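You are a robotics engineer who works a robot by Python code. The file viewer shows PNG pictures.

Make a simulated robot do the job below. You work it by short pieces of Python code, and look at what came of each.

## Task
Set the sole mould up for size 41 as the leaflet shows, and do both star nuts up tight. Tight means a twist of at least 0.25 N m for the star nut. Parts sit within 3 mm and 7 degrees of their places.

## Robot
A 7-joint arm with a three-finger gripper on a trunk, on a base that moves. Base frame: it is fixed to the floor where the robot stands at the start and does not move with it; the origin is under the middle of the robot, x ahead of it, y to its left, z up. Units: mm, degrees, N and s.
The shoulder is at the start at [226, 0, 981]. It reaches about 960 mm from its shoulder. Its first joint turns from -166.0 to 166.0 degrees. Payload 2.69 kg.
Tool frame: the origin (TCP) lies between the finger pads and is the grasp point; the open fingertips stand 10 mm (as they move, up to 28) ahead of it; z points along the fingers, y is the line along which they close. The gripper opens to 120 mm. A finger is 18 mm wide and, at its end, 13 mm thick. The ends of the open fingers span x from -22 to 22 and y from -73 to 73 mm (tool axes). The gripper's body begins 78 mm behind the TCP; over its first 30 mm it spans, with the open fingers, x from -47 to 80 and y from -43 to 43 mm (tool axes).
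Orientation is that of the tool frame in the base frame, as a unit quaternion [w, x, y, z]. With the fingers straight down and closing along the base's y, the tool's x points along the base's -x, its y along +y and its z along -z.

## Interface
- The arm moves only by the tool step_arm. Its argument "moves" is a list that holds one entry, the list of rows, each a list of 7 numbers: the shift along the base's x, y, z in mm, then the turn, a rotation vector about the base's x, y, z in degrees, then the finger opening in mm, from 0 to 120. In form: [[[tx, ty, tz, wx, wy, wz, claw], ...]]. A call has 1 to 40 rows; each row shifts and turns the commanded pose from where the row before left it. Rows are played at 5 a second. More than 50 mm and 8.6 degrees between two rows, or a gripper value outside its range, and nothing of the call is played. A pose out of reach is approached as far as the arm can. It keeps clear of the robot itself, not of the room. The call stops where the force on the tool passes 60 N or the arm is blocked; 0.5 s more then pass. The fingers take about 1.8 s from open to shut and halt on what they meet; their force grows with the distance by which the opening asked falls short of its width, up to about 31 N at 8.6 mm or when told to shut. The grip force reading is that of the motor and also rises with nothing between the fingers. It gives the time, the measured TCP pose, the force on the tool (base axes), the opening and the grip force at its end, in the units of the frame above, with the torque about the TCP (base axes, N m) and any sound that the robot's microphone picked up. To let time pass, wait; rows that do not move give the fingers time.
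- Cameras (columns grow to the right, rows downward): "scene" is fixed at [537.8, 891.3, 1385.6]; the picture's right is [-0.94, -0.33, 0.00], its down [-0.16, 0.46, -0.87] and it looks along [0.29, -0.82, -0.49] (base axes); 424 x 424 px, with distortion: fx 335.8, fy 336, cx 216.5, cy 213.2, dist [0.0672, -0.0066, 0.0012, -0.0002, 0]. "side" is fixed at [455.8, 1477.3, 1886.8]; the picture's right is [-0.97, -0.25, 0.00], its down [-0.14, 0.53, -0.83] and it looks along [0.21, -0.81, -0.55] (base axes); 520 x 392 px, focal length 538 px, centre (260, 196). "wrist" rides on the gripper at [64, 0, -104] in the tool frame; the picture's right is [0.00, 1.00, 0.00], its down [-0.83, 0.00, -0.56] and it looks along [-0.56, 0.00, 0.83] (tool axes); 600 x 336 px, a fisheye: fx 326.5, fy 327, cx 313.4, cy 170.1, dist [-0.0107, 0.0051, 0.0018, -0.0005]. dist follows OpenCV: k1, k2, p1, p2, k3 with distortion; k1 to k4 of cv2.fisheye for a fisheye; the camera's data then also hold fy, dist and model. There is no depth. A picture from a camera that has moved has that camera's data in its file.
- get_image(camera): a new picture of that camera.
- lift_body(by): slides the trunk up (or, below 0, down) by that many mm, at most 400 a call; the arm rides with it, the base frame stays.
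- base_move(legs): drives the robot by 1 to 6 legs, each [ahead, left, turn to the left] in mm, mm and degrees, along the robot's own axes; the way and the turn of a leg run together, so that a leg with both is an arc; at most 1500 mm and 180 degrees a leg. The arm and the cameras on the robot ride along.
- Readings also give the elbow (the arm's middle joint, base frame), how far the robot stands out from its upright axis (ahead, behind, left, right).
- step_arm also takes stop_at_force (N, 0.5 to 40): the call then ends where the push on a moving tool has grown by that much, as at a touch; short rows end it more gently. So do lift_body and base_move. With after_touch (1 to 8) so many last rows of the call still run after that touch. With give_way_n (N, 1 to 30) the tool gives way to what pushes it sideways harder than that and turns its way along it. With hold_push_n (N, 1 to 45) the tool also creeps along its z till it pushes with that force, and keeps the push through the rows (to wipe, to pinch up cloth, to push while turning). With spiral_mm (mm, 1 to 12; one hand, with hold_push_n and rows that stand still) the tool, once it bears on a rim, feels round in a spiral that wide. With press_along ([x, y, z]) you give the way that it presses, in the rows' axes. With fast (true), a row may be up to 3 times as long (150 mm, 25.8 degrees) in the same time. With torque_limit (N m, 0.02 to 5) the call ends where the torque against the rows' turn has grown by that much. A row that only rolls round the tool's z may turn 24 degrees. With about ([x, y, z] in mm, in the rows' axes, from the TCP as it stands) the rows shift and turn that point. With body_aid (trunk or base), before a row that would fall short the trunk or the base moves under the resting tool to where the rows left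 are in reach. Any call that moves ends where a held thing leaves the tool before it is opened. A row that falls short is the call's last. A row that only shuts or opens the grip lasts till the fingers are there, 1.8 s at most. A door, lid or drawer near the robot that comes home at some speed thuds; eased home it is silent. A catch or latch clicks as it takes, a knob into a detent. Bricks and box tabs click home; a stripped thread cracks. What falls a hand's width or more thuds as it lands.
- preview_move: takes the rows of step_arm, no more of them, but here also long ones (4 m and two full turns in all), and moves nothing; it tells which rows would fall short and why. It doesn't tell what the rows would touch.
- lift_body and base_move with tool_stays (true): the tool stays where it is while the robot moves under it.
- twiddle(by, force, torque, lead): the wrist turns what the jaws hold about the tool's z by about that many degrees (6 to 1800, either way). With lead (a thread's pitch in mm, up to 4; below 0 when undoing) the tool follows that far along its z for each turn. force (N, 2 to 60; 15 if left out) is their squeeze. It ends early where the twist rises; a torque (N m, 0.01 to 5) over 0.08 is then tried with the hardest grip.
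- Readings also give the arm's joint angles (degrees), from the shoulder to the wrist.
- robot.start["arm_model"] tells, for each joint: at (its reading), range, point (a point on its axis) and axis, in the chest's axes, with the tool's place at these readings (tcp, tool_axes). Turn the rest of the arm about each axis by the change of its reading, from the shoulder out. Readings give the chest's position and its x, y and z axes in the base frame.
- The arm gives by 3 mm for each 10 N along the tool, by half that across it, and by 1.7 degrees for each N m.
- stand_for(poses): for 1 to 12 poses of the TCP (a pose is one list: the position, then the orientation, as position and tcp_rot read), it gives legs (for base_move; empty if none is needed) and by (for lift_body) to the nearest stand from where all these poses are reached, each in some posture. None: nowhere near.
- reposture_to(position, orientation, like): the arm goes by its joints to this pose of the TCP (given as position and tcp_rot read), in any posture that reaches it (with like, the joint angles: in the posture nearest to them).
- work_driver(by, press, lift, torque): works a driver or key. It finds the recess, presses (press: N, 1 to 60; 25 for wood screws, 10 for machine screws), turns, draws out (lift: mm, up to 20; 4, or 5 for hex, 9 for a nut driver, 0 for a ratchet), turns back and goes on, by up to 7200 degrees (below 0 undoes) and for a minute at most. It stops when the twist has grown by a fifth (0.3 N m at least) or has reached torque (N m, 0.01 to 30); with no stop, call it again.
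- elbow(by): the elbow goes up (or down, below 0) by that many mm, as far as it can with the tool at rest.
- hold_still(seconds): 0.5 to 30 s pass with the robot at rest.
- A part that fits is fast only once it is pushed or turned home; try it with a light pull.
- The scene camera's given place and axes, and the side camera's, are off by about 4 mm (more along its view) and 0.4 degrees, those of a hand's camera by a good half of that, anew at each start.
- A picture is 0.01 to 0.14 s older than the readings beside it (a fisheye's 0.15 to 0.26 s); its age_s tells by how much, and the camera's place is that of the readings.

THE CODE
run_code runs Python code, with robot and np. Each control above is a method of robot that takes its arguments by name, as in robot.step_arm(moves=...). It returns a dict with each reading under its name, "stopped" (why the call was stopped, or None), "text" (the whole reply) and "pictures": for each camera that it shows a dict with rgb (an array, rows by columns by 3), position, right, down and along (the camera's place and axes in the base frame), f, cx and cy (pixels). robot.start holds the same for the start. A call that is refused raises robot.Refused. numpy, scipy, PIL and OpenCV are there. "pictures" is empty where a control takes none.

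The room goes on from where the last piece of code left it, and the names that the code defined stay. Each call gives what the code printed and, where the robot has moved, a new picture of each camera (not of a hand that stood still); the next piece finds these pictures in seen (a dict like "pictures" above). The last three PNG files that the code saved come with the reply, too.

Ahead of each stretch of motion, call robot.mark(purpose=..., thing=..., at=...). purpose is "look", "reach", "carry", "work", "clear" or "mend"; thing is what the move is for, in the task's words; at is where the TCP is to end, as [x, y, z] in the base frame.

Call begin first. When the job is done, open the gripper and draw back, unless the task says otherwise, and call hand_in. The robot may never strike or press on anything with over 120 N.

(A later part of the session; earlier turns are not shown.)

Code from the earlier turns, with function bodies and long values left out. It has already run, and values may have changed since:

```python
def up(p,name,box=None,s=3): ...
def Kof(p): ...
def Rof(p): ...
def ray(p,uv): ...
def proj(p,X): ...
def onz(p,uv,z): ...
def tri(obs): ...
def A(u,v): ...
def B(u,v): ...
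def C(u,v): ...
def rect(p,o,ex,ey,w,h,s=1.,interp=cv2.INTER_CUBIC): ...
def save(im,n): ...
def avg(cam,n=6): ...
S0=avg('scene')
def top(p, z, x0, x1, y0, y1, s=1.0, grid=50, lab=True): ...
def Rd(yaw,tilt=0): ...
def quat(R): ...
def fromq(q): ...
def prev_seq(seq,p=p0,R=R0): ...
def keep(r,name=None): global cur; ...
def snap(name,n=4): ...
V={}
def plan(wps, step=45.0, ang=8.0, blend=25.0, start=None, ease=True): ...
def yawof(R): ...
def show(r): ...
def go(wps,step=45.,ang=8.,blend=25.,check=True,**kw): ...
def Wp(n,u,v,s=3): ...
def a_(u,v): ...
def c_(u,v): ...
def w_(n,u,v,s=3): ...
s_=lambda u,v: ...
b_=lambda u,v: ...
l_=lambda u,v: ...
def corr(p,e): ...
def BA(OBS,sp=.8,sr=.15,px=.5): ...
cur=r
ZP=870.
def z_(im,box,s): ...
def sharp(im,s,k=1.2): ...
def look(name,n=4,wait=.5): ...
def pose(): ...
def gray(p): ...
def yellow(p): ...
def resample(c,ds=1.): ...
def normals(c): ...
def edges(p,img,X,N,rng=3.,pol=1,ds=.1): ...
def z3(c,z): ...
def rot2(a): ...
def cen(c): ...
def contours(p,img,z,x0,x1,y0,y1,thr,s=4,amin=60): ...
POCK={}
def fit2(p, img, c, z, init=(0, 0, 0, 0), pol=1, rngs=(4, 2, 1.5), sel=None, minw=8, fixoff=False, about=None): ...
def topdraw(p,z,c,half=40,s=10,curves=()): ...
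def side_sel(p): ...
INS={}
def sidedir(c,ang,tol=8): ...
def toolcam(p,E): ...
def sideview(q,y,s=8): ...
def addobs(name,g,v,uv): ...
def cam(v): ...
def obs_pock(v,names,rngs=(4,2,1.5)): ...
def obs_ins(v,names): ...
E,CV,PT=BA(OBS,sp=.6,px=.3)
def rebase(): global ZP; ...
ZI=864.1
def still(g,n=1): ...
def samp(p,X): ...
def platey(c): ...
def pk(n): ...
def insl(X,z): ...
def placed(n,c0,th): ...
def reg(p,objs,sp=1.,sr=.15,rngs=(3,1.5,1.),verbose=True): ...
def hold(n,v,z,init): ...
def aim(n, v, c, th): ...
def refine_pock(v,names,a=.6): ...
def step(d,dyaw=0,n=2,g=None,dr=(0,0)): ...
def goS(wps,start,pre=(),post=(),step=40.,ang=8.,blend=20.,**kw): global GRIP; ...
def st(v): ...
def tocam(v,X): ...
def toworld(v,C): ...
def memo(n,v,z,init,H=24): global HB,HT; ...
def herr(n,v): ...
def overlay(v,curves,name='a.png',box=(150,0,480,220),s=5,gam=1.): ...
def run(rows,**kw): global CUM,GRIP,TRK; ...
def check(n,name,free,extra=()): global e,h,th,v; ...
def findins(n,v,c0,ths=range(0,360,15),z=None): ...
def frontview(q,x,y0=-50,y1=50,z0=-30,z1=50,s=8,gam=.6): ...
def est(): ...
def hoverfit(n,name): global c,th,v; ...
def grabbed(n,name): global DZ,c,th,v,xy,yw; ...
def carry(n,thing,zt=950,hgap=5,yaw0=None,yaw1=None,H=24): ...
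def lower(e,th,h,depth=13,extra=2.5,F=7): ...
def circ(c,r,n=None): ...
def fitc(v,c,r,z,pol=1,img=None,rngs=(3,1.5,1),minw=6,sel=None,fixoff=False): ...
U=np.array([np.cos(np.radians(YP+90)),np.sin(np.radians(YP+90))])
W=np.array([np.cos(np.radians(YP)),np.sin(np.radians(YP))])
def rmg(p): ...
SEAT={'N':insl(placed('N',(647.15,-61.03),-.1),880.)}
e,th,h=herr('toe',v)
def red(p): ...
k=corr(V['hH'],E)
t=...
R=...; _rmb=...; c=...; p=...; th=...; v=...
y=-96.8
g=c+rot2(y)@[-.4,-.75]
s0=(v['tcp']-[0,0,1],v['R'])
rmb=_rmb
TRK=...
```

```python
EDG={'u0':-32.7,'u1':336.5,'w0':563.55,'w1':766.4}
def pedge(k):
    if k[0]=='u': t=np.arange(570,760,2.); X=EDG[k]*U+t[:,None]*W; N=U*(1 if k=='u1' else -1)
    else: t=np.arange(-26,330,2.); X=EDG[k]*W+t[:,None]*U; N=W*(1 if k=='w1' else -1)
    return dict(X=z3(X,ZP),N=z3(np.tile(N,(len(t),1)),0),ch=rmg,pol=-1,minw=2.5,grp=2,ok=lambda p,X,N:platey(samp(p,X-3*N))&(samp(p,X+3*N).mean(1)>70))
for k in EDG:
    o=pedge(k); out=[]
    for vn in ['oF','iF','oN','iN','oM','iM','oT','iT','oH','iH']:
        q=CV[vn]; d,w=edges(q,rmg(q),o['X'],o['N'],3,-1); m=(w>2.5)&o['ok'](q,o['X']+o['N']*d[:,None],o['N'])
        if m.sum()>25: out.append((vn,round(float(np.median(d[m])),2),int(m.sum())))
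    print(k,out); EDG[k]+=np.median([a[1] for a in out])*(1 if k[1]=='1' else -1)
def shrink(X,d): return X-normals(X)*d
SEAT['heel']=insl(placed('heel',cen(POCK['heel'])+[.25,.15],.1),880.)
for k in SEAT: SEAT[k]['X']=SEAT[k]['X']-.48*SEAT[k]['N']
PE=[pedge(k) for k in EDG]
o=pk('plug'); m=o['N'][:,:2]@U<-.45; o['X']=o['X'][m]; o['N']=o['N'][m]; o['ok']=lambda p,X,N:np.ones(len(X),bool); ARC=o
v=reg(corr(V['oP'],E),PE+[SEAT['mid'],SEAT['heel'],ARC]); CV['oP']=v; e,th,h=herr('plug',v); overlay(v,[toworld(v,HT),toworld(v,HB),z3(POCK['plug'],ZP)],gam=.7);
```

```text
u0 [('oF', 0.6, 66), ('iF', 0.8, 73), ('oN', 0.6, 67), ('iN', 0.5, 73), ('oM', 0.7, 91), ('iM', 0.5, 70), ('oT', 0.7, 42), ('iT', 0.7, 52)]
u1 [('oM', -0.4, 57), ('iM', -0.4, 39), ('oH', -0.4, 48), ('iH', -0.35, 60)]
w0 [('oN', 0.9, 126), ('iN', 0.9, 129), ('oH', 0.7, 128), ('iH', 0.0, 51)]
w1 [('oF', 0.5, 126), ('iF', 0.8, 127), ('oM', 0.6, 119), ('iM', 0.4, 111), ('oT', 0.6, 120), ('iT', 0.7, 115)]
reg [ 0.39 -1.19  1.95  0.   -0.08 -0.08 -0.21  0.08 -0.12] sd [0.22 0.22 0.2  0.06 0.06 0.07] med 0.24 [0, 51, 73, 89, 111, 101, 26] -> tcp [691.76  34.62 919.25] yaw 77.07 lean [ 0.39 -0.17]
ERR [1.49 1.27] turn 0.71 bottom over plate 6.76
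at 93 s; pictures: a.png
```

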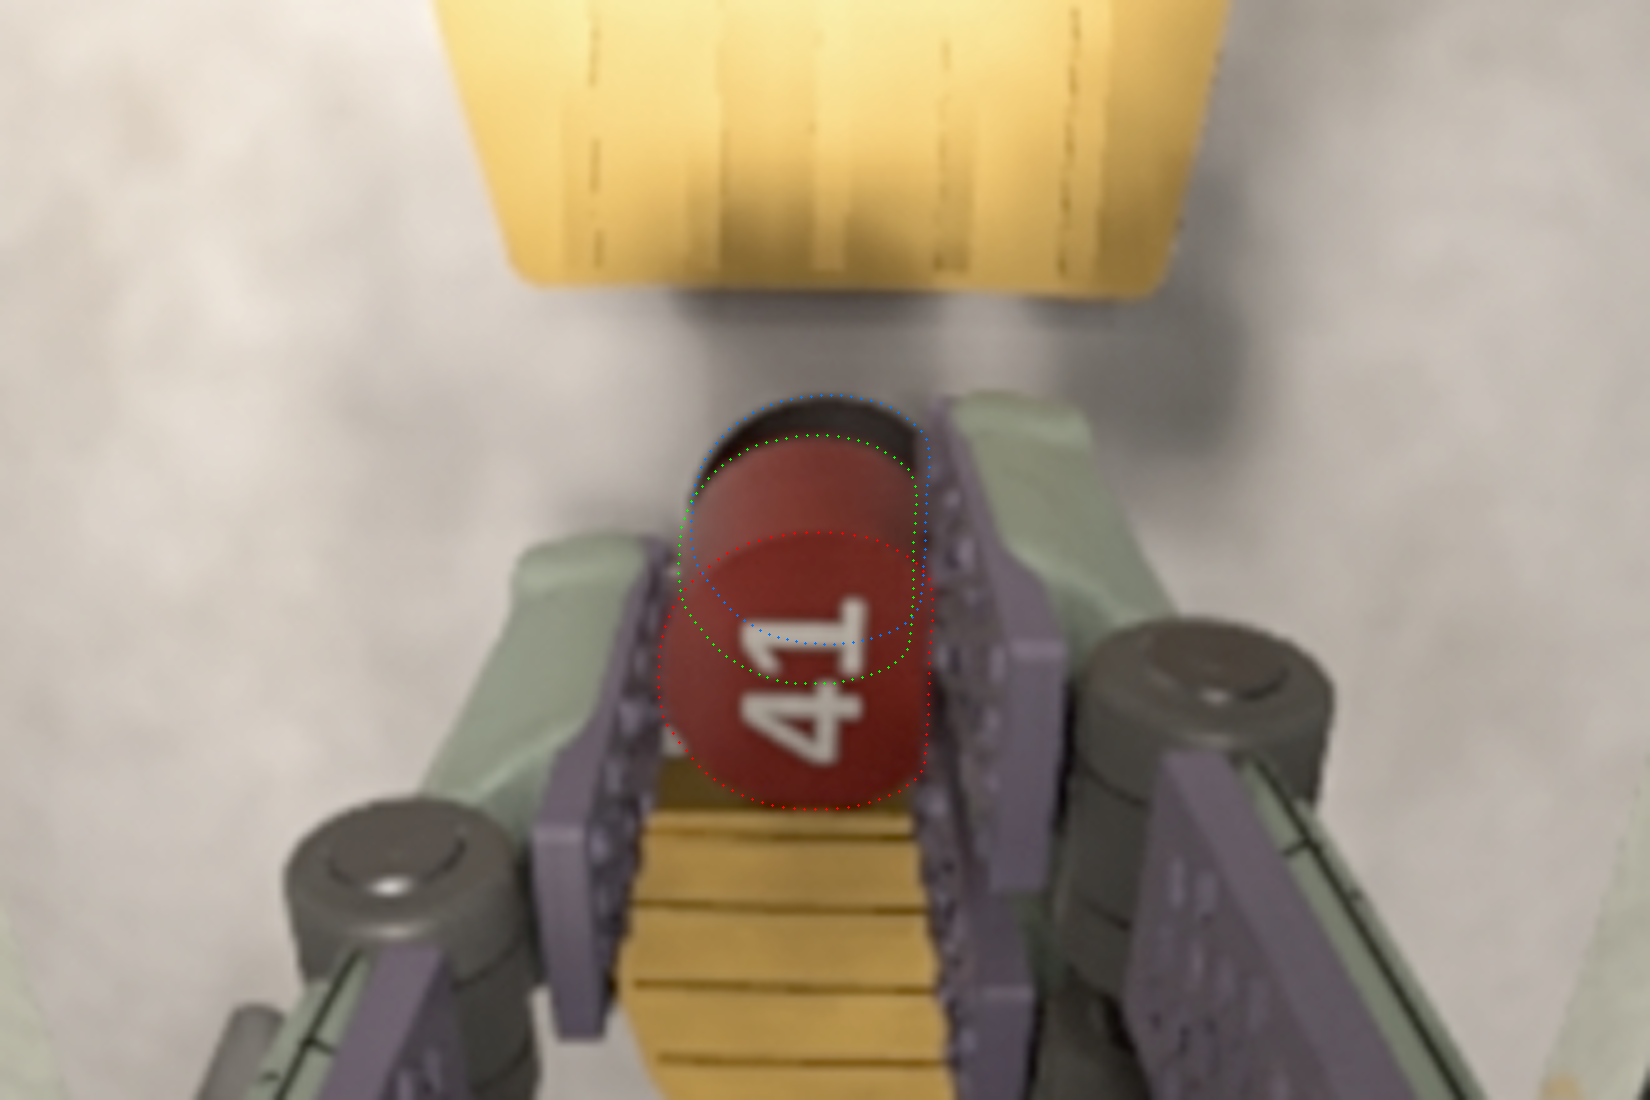

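```python
lower(e*.85,.6,h,extra=2,F=6); check('plug','iP',[],PE+[SEAT['mid'],SEAT['heel']])
```

```text
t 94.8 pos [691.2, 32.5, 899.4] yaw 76.60 lean [-0.1  0.5] F [-1.7, 2.5, 3.9] M [0.06, 0.09, 0.01] gap 23.4 26.0 | q [75.6, 111.5, -74.0, 126.2, -63.2, 89.1, 157.1] | stop: None
   >> joints allow a turn about the tool's z of: [10.0, -340.0]
   trk [1.61 0.13 1.97] 4
iP tcp [690.17  33.35 899.05] read [691.2, 32.5, 899.4] yaw 76.59 lean [0.06 0.47] off [  63.37   -0.25 -103.38] F [-1.87, 2.73, 3.43] M [0.09, 0.07, 0.01] gap 23.4
reg [-0.78 -0.22  0.6  -0.04 -0.03 -0.16 -0.    0.05 -0.17] sd [0.18 0.17 0.17 0.06 0.06 0.06] med 0.26 [0, 52, 74, 88, 117, 125] -> tcp [691.05  33.39 898.48] yaw 76.71 lean [0.18 0.48]
ERR [0.6  0.56] turn 0.35 bottom over plate -14.01
at 95 s; pictures: scene, wrist, side, a.png
```

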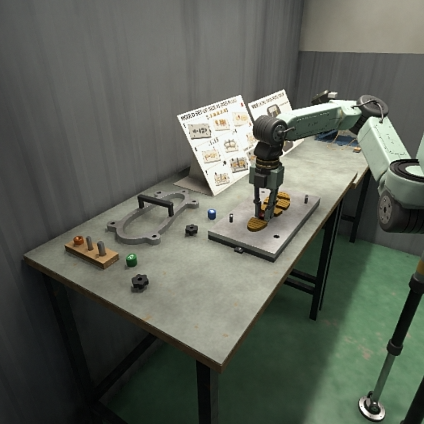

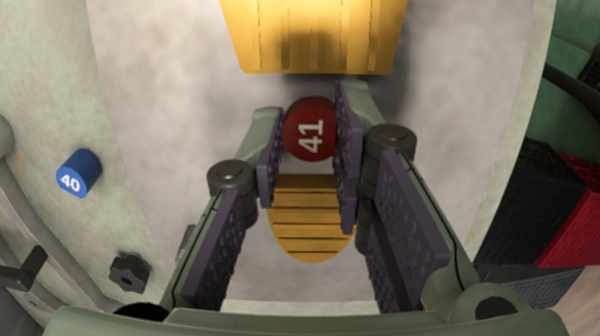

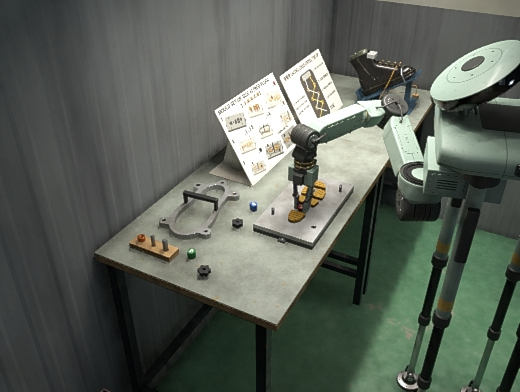

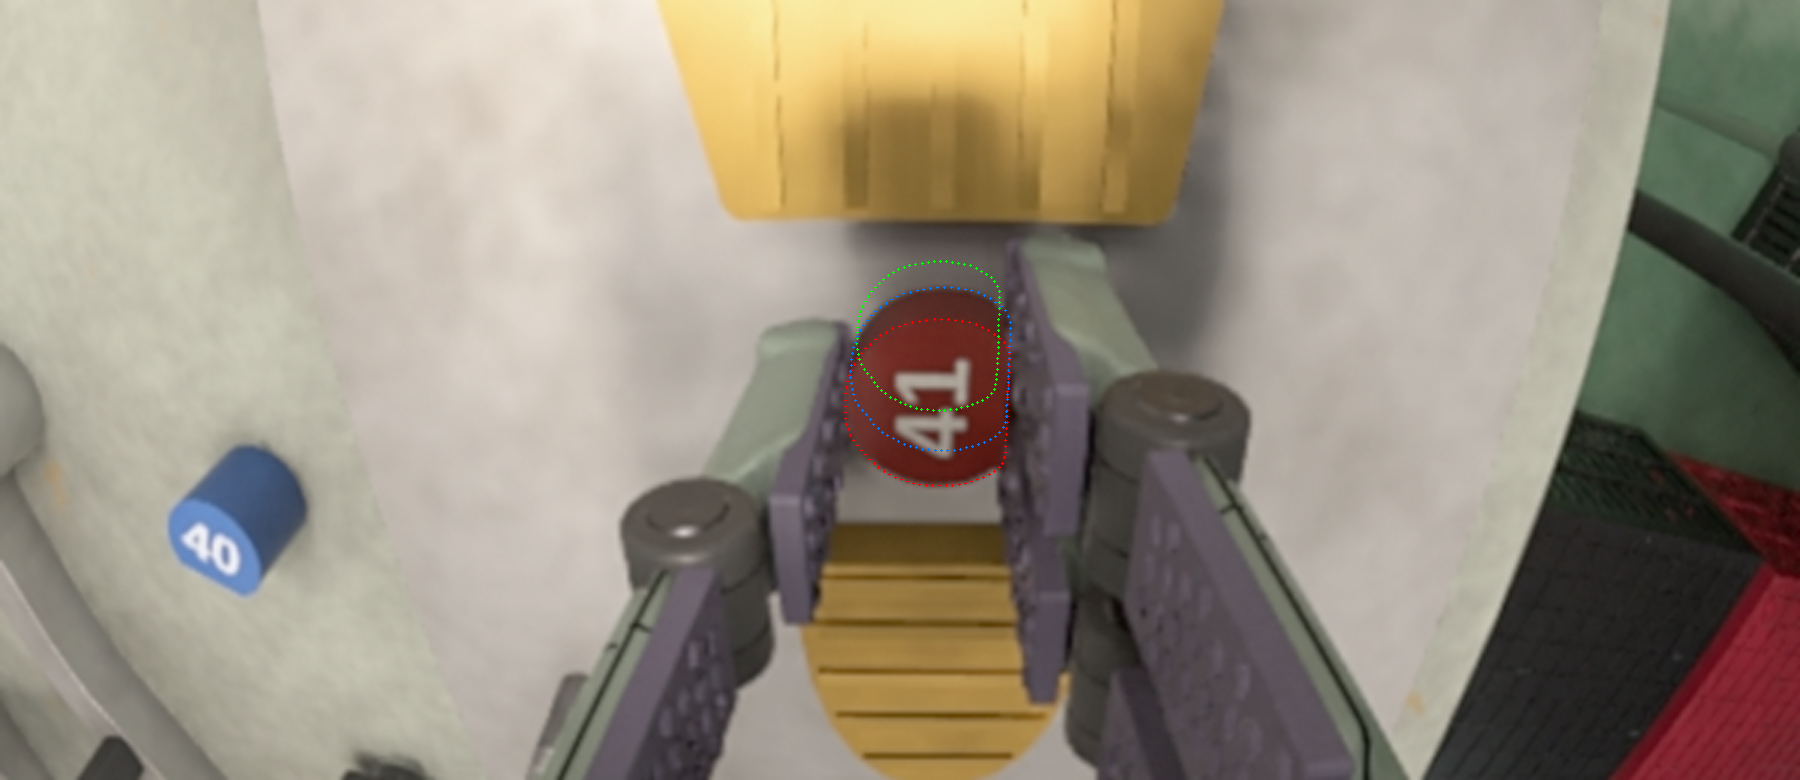

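```python
ims=[top(cam(k) if k in CV else corr(V[k],E),0,-300,1100,-400,1400,.45,200) for k in ['start','hP','oH','oP']]
save(np.vstack([np.hstack(ims[:2]),np.hstack(ims[2:])]),'a.png')
print(cur['robot x, y, heading'],cur['chest position'],cur['stands out'],cur['trunk travel left (down, up)'])
def prev_stand(sh,hd,seq,dz=0):
    p,R=est(); s0=np.array([335.,69.6]); out=[((691,33,950),Rd(-280)),((760,69,950),Rd(-190)),((800,69,950),Rd(-100))]
    for q,y in seq: out.append((list(s0+rot2(-hd)@(np.array(q[:2])-sh))+[q[2]-dz],Rd(y-hd)))
    return prev_seq(out,p,R)
seqs=dict(pins=[((1047,329,950),-100),((1047,329,905),-100),((1047,329,960),-100),((635,118,960),-100),((635,118,905),-100),((1091,317,960),-100),((1091,317,905),-100),((730,-141,905),-100)],
 ring=[((1020,80,930),-5),((1020,80,1010),-5),((850,40,1010),-100),((680,-10,1010),-193),((680,-10,950),-193)],
 bush=[((1135,307,940),-14),((1135,307,888),-14),((715,150,920),-14),((879,137,870),-14),((776,82,920),-100),((585,-105,950),-30),((585,-105,915),-30),((585,-105,915),-200)])
for sh,hd in [((455,290),-30),((455,290),-15),((445,260),-25)]:
    print(sh,hd,np.array(sh)-rot2(hd)@[226,0])
    for k in seqs: print('  ',k,prev_stand(np.array(sh),hd,seqs[k]))
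```

```text
[110.6, 68.2, 0.2] [236.3, 71.3, 980.9] [631.0, 306.0, 306.0, 387.0] [-558.0, 55.0]
(455, 290) -30 [259.28 403.  ]
   pins every row is in reach
   ring every row is in reach
   bush every row is in reach
(455, 290) -15 [236.7  348.49]
   pins every row is in reach
   ring every row is in reach
   bush every row is in reach
(445, 260) -25 [240.17 355.51]
   pins every row is in reach
   ring every row is in reach
   bush every row is in reach
at 95 s; pictures: scene, wrist, side, a.png
```

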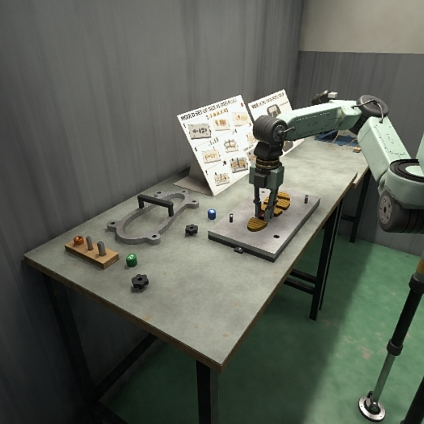

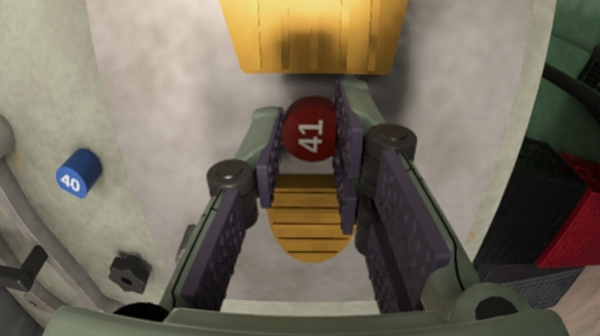

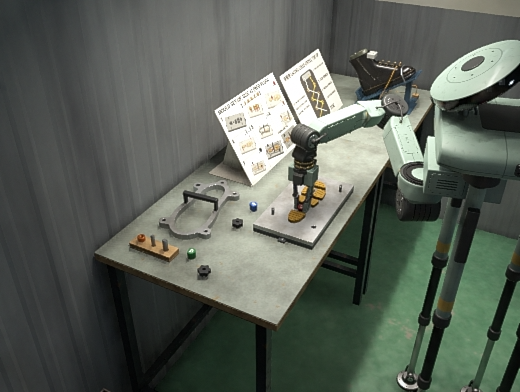

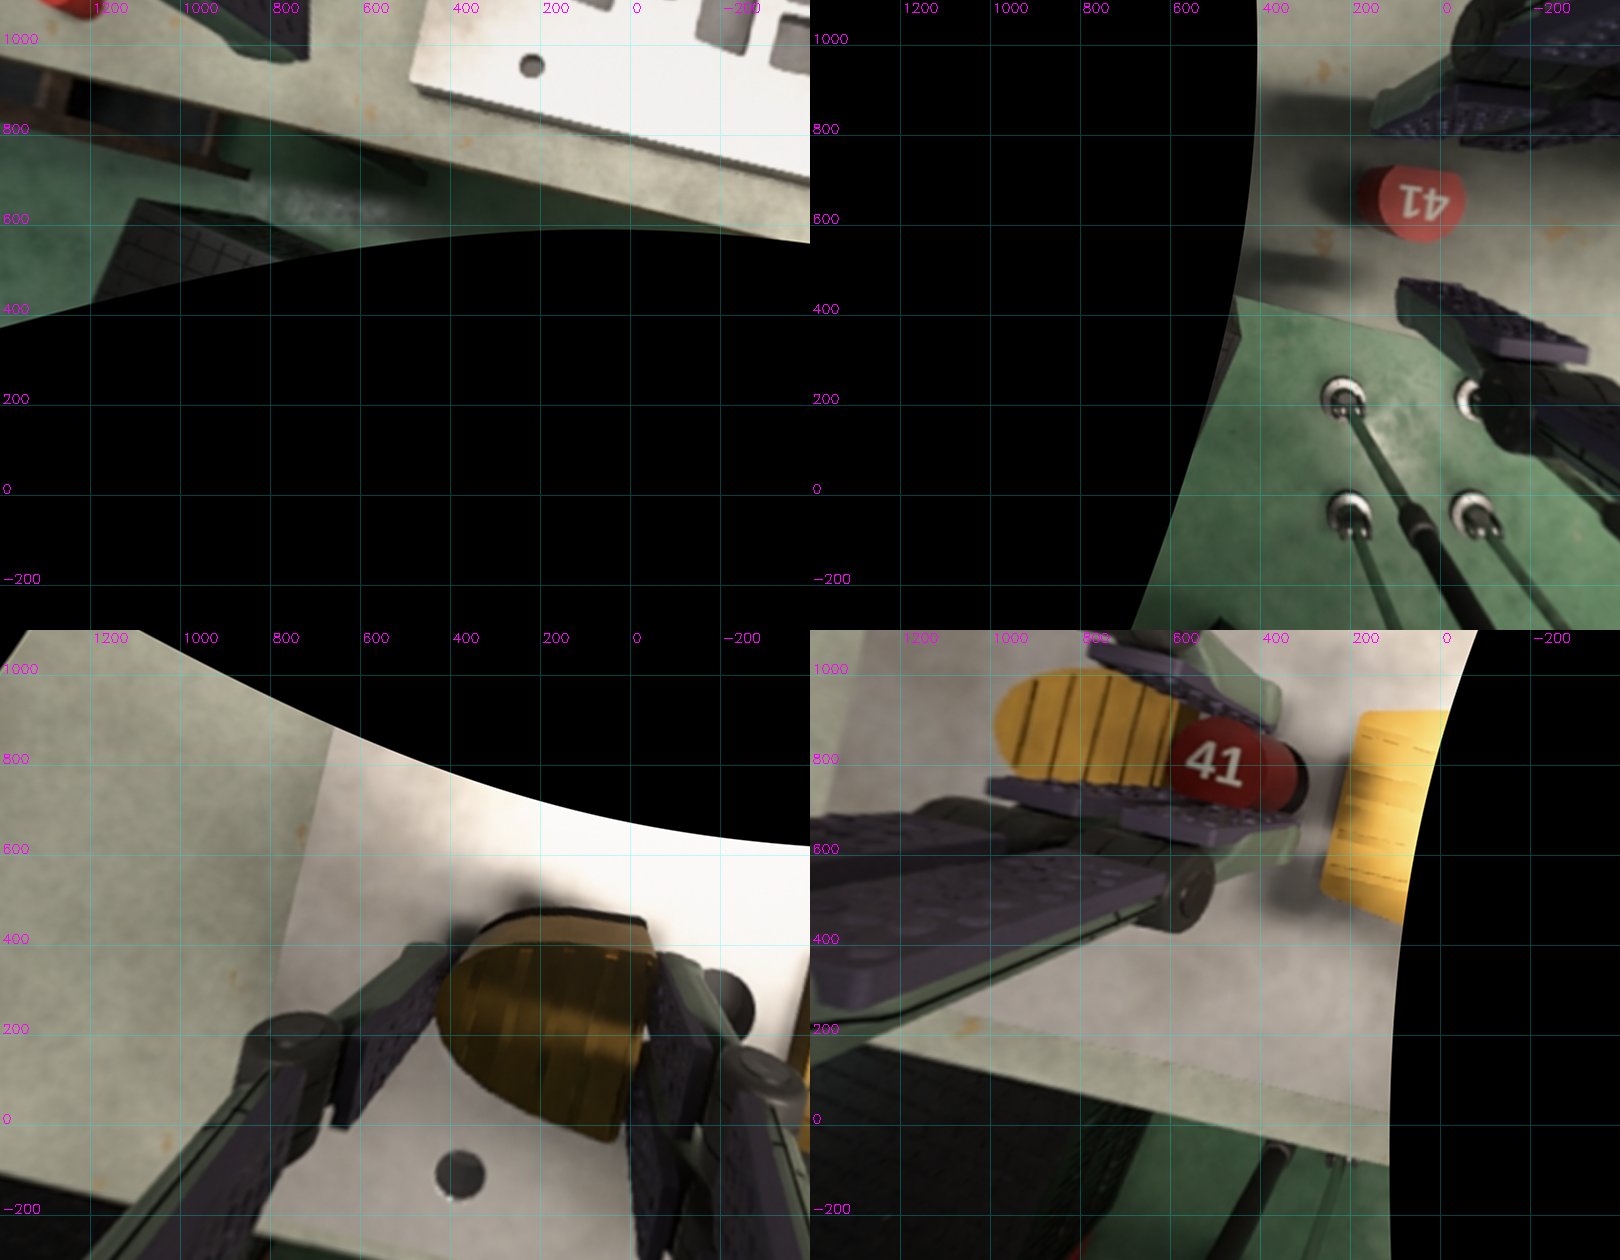

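```python
def box3(c,h):
    c=np.array(c,float); out=[]
    for i in range(4):
        a,b=c[i],c[(i+1)%4]
        for z in (0,h): out+= [list(a+(b-a)*t)+[z] for t in np.linspace(0,1,25)]
        out+=[list(a)+[z] for z in np.linspace(0,h,15)]
    return np.array(out)
d=np.array([-.92,.39])*600; c0=np.array([462,458.]);c1=np.array([620,830.])
BX=box3([c0,c1,c1+d,c0+d],318)
ims=[overlay(cam(k),[BX],None,(0,0,600,336),1.5,.5) for k in ['start','gP','oP','oH','hT','oN']]
save(np.vstack([np.hstack(ims[i:i+2]) for i in (0,2,4)]),'a.png')
seqs['bush']=[((1135,307,925),-14),((1135,307,888),-14),((715,150,920),-14)]
seqs['nut1']=[((879,137,870),-14),((776,82,920),-100)]
seqs['nut2']=[((906,382,870),-50),((585,-105,950),-50),((585,-105,915),-50),((585,-105,915),-200)]
for b,hd in [((225,190),12),((235,185),15),((220,190),5),((215,195),0)]:
    sh=np.array(b)+rot2(hd)@[226,0]; print(b,hd,sh,'crate',.39*(462-b[0])+.92*(458-b[1]),'table',528-(.974*b[0]-.225*b[1]))
    for k in seqs: print('  ',k,prev_stand(sh,hd,seqs[k]))
```

```text
(225, 190) 12 [446.06 236.99] crate 338.99 table 351.6
   pins every row is in reach
   ring every row is in reach
   bush every row is in reach
   nut1 every row is in reach
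   nut2 would fall short: row 5, 6, 7 (row 5: the arm would meet the robot's body; short by 147.0 mm and 0.0 degrees; another posture of the arm reaches the last pose; with body_aid the robot looks for a place from which the rows are in reach)
(235, 185) 15 [453.3  243.49] crate 339.69000000000005 table 340.735
   pins every row is in reach
   ring would fall short: row 7, 8 (row 7: the arm would meet the robot's body; short by 21.0 mm and 11.0 degrees; another posture of the arm reaches the last pose; with body_aid the robot looks for a place from which the rows are in reach)
   bush every row is in reach
   nut1 every row is in reach
   nut2 would fall short: row 5, 6, 7 (row 5: the arm would meet the robot's body; short by 180.0 mm and 0.0 degrees; another posture of the arm reaches the last pose; with body_aid the robot looks for a place from which the rows are in reach)
(220, 190) 5 [445.14 209.7 ] crate 340.94 table 356.47
   pins would fall short: row 8 (row 8: joint 4 at its end (1 is at the shoulder); short by 13.0 mm and 0.0 degrees; another posture of the arm reaches the last pose; with body_aid the robot looks for a place from which the rows are in reach)
   ring every row is in reach
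   bush every row is in reach
   nut1 every row is in reach
   nut2 would fall short: row 5, 6, 7 (row 5: the arm would meet the robot's body; short by 85.0 mm and 0.0 degrees; another posture of the arm reaches the last pose; with body_aid the robot looks for a place from which the rows are in reach)
(215, 195) 0 [441. 195.] crate 338.29 table 362.46500000000003
   pins would fall short: row 8 (row 8: joint 4 at its end (1 is at the shoulder); short by 16.0 mm and 0.0 degrees; another posture of the arm reaches the last pose; with body_aid the robot looks for a place from which the rows are in reach)
   ring every row is in reach
   bush every row is in reach
   nut1 every row is in reach
   nut2 would fall short: row 5, 6, 7 (row 5: the arm would meet the robot's body; short by 46.0 mm and 0.0 degrees; another posture of the arm reaches the last pose; with body_aid the robot looks for a place from which the rows are in reach)
at 95 s; pictures: scene, wrist, side, a.png
```

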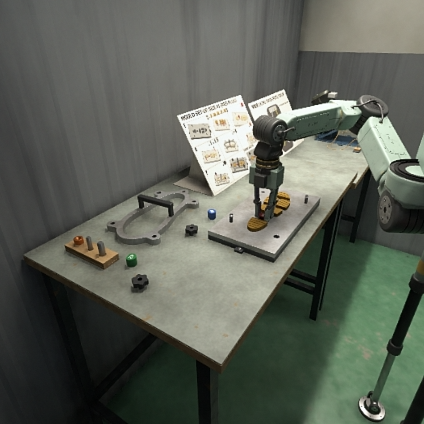

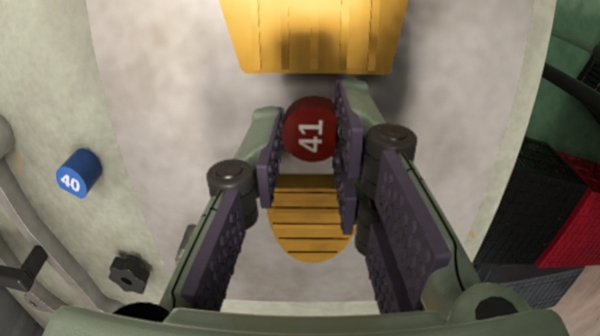

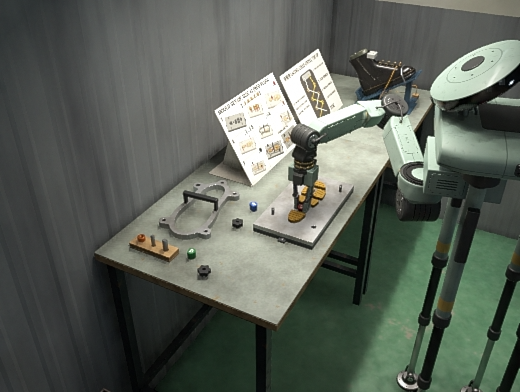

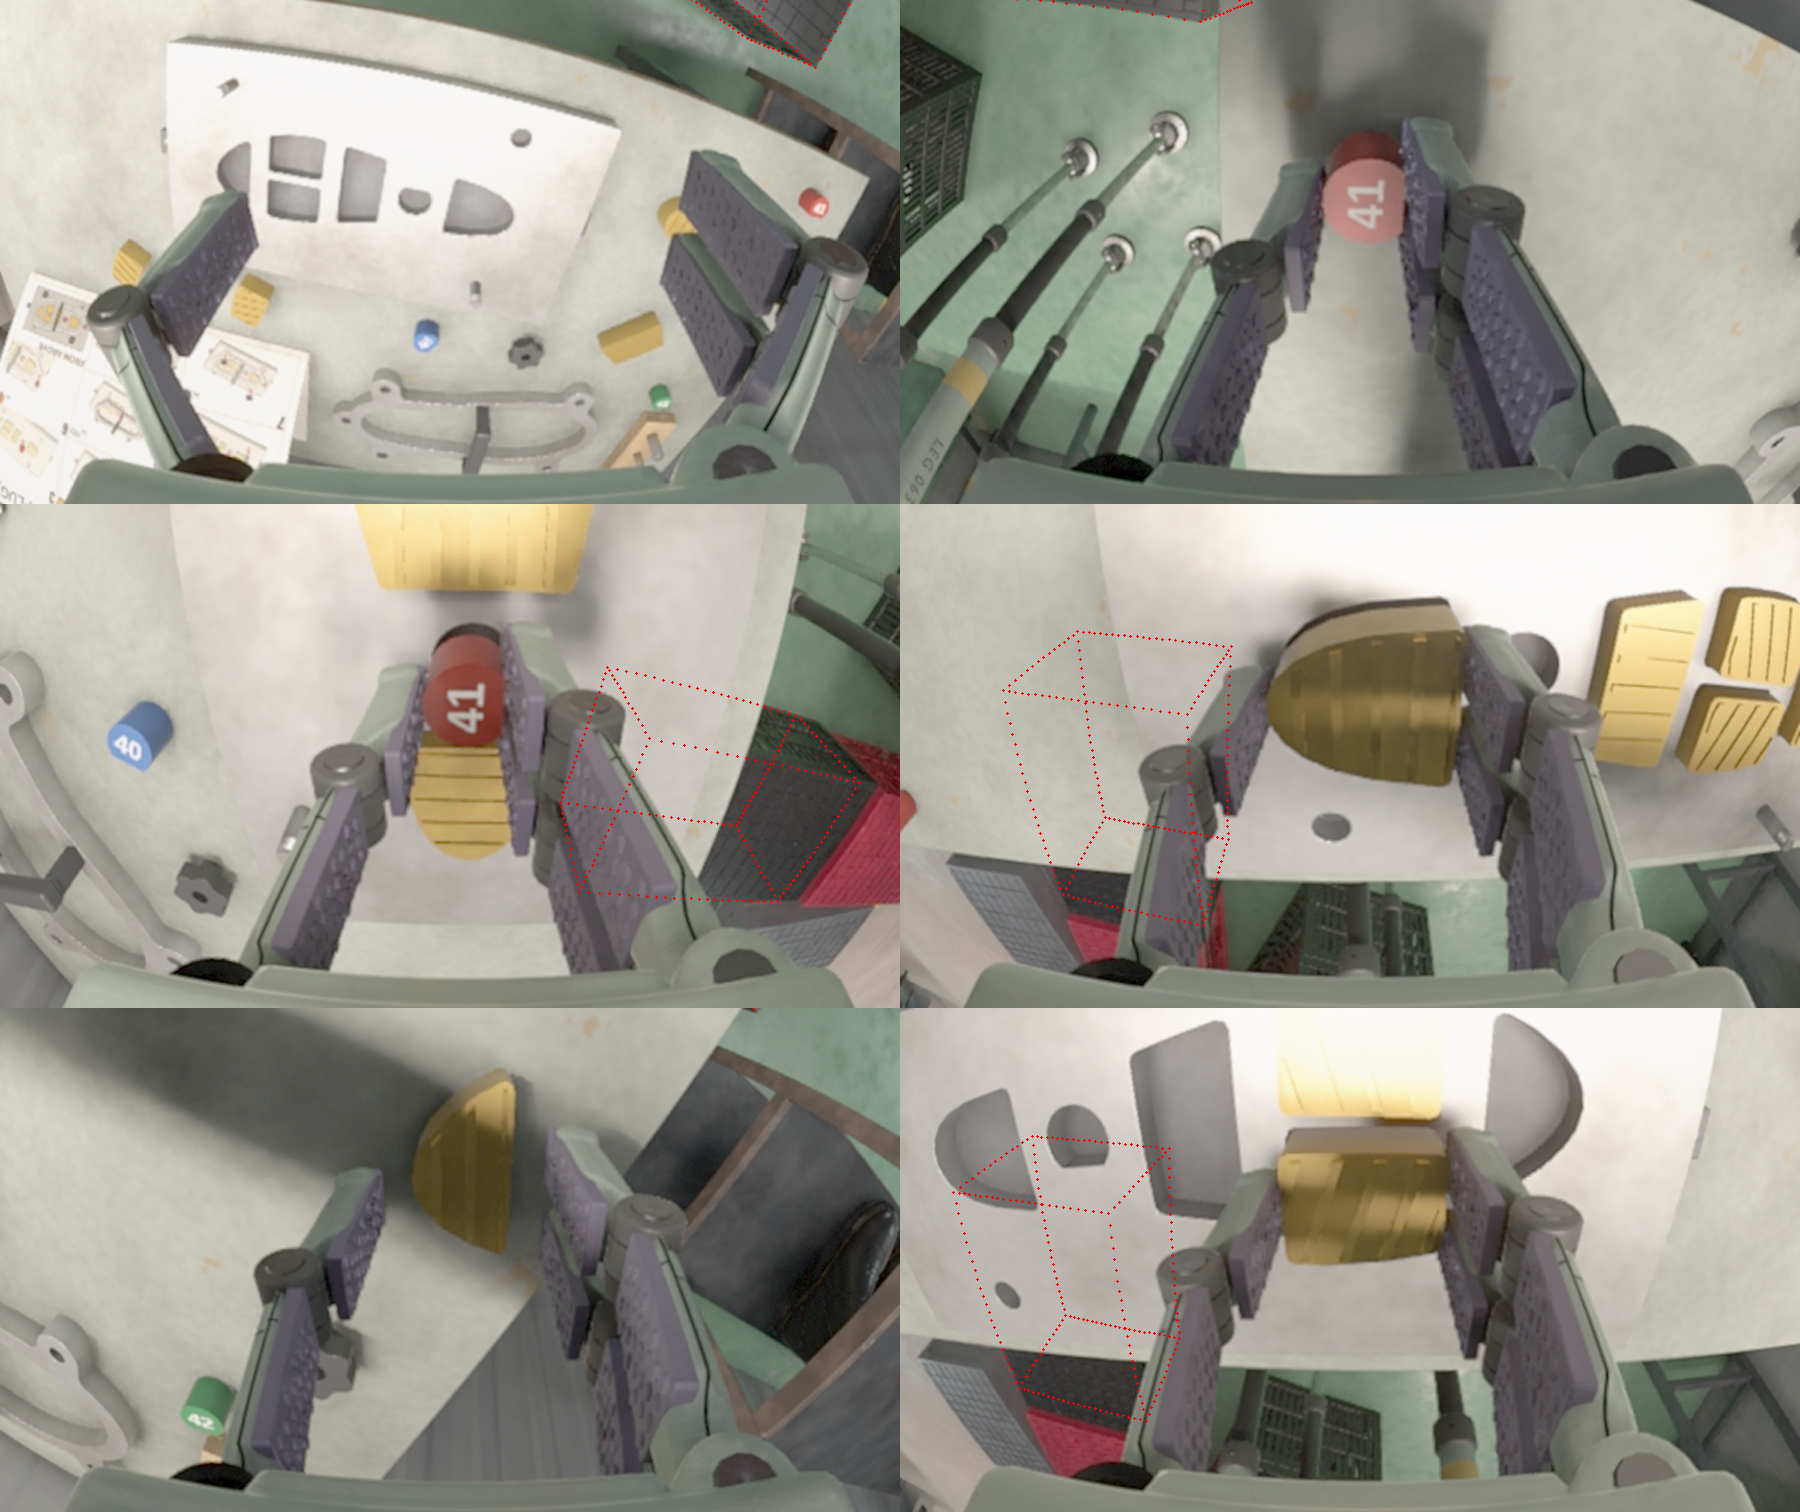

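```python
seqs['pins']=[((1047,329,950),-100),((1047,329,900),-100),((1047,329,960),-100),((635,118,970),-100),((635,118,900),-100),((1091,317,950),-100),((1091,317,900),-100),((730,-141,905),-100)]
seqs['bush']=[((1135,307,935),-100),((1135,307,885),-100),((715,150,920),-100)]
for b,hd in [((208,198),8),((215,197),9),((218,197),10)]:
    sh=np.array(b)+rot2(hd)@[226,0]; print(b,hd,sh,'crate',.39*(462-b[0])+.92*(458-b[1]),'table',528-(.974*b[0]-.225*b[1]))
    for k in ['pins','ring','bush']: print('  ',k,prev_stand(sh,hd,seqs[k]))
print(PT['pinB'],PT['pinS'],PT['bush'])
a=z_(S0['rgb'],(55,225,130,275),12); b=z_(V['b1']['rgb'],(365,245,440,305),10); save(np.hstack([a,b]),'a.png')
```

```text
(208, 198) 8 [431.8  229.45] crate 338.26 table 369.958
   pins every row is in reach
   ring every row is in reach
   bush would fall short: row 4 (row 4: the arm is stretched; short by 7.0 mm and 0.0 degrees; another posture of the arm reaches the last pose; with body_aid the robot looks for a place from which the rows are in reach)
(215, 197) 9 [438.22 232.35] crate 336.45 table 362.915
   pins every row is in reach
   ring every row is in reach
   bush every row is in reach
(218, 197) 10 [440.57 236.24] crate 335.28 table 359.993
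   pins every row is in reach
   ring every row is in reach
   bush every row is in reach
[1044.73  330.22  894.8 ] [1088.15  318.67  894.69] [1132.27  308.38  876.32]
at 95 s; pictures: scene, wrist, side, a.png
```

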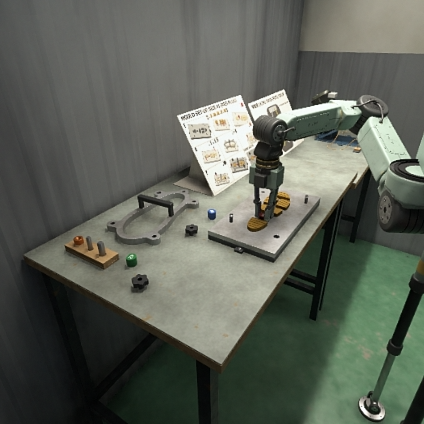

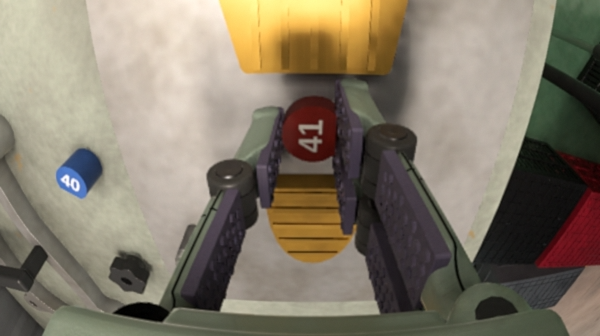

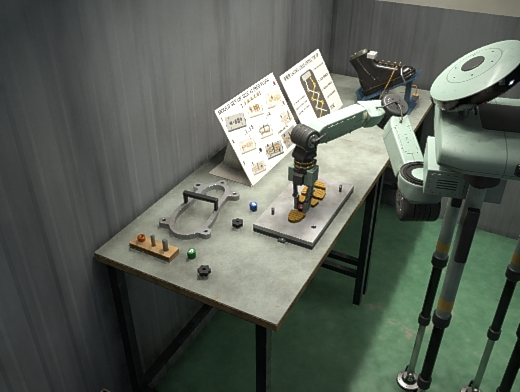

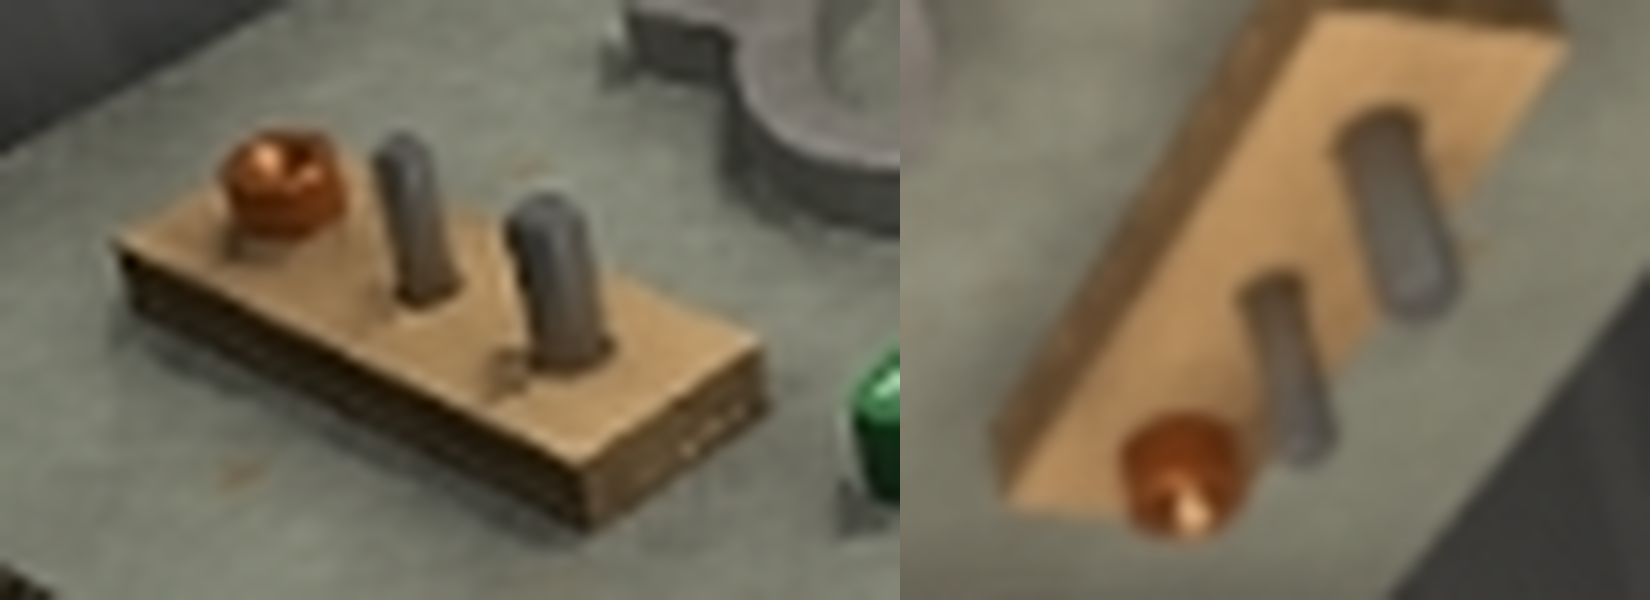

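```python
robot.mark(purpose='clear',thing='red size 41 plug',at=[691,33,899])
r=run(still(32))
robot.mark(purpose='reach',thing='thick guide pin',at=[1045,330,903])
p,R=est()
r=goS([((p[0],p[1],918),),((p[0],p[1],965),Rd(-280)),((947,60,965),Rd(-204))],(p,R),blend=30)
if r:
    p=look('mv1'); up(p,'b.png')
    r=keep(robot.base_move(legs=[[119,118,9.8]])); show(r); print(r['robot x, y, heading'],r['chest position']); TRK=[]
    p=look('mv2',wait=.7); up(p,'a.png')
```

```text
t 96.3 pos [691.2, 32.5, 899.4] yaw 76.51 lean [0.04 0.32] F [-0.2, 0.3, 0.3] M [0.0, 0.0, 0.02] gap 32.1 0.1 | q [75.6, 111.6, -74.0, 126.3, -63.2, 89.1, 157.3] | stop: None
   >> mean force: [0.1, 0.15, 0.02]
   >> joints allow a turn about the tool's z of: [10.0, -340.0]
   trk [1.29 0.11 1.57] 5
t 99.4 pos [948.5, 61.5, 963.6] yaw 155.76 lean [ 0.11 -0.02] F [0.7, -0.4, 0.6] M [0.0, -0.02, -0.01] gap 32.1 0.1 | q [34.4, 107.8, -81.2, 63.1, -77.8, 105.5, 56.3] | stop: None
   >> joints allow a turn about the tool's z of: [120.0, -230.0]
   trk [ 1.25  1.25 -1.17] 6
mv1 tcp [949.28  62.11 964.22] read [948.3, 61.2, 964.1] yaw 155.54 lean [ 0.39 -0.04] off [  63.39   -0.29 -103.38] F [-0.23, -0.37, -0.12] M [0.01, -0.01, -0.03] gap 32.1
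t 101.7 pos [1040.9, 336.0, 965.2] yaw 165.52 lean [ 0.21 -0.14] F [0.3, -0.3, -0.2] M [0.0, 0.04, 0.01] gap 32.1 0.0 | q [34.6, 107.8, -81.2, 63.4, -77.8, 105.3, 56.5] | stop: None
[215.2, 201.1, 10.0] [338.4, 221.1, 981.4]
mv2 tcp [1041.53  337.01  965.56] read [1041.5, 335.8, 966.1] yaw 165.66 lean [0.28 0.07] off [  63.38   -0.33 -103.36] F [-0.13, 0.18, -0.09] M [-0.01, 0.0, 0.0] gap 32.1
at 102 s; pictures: scene, wrist, side, b.png, a.png
```

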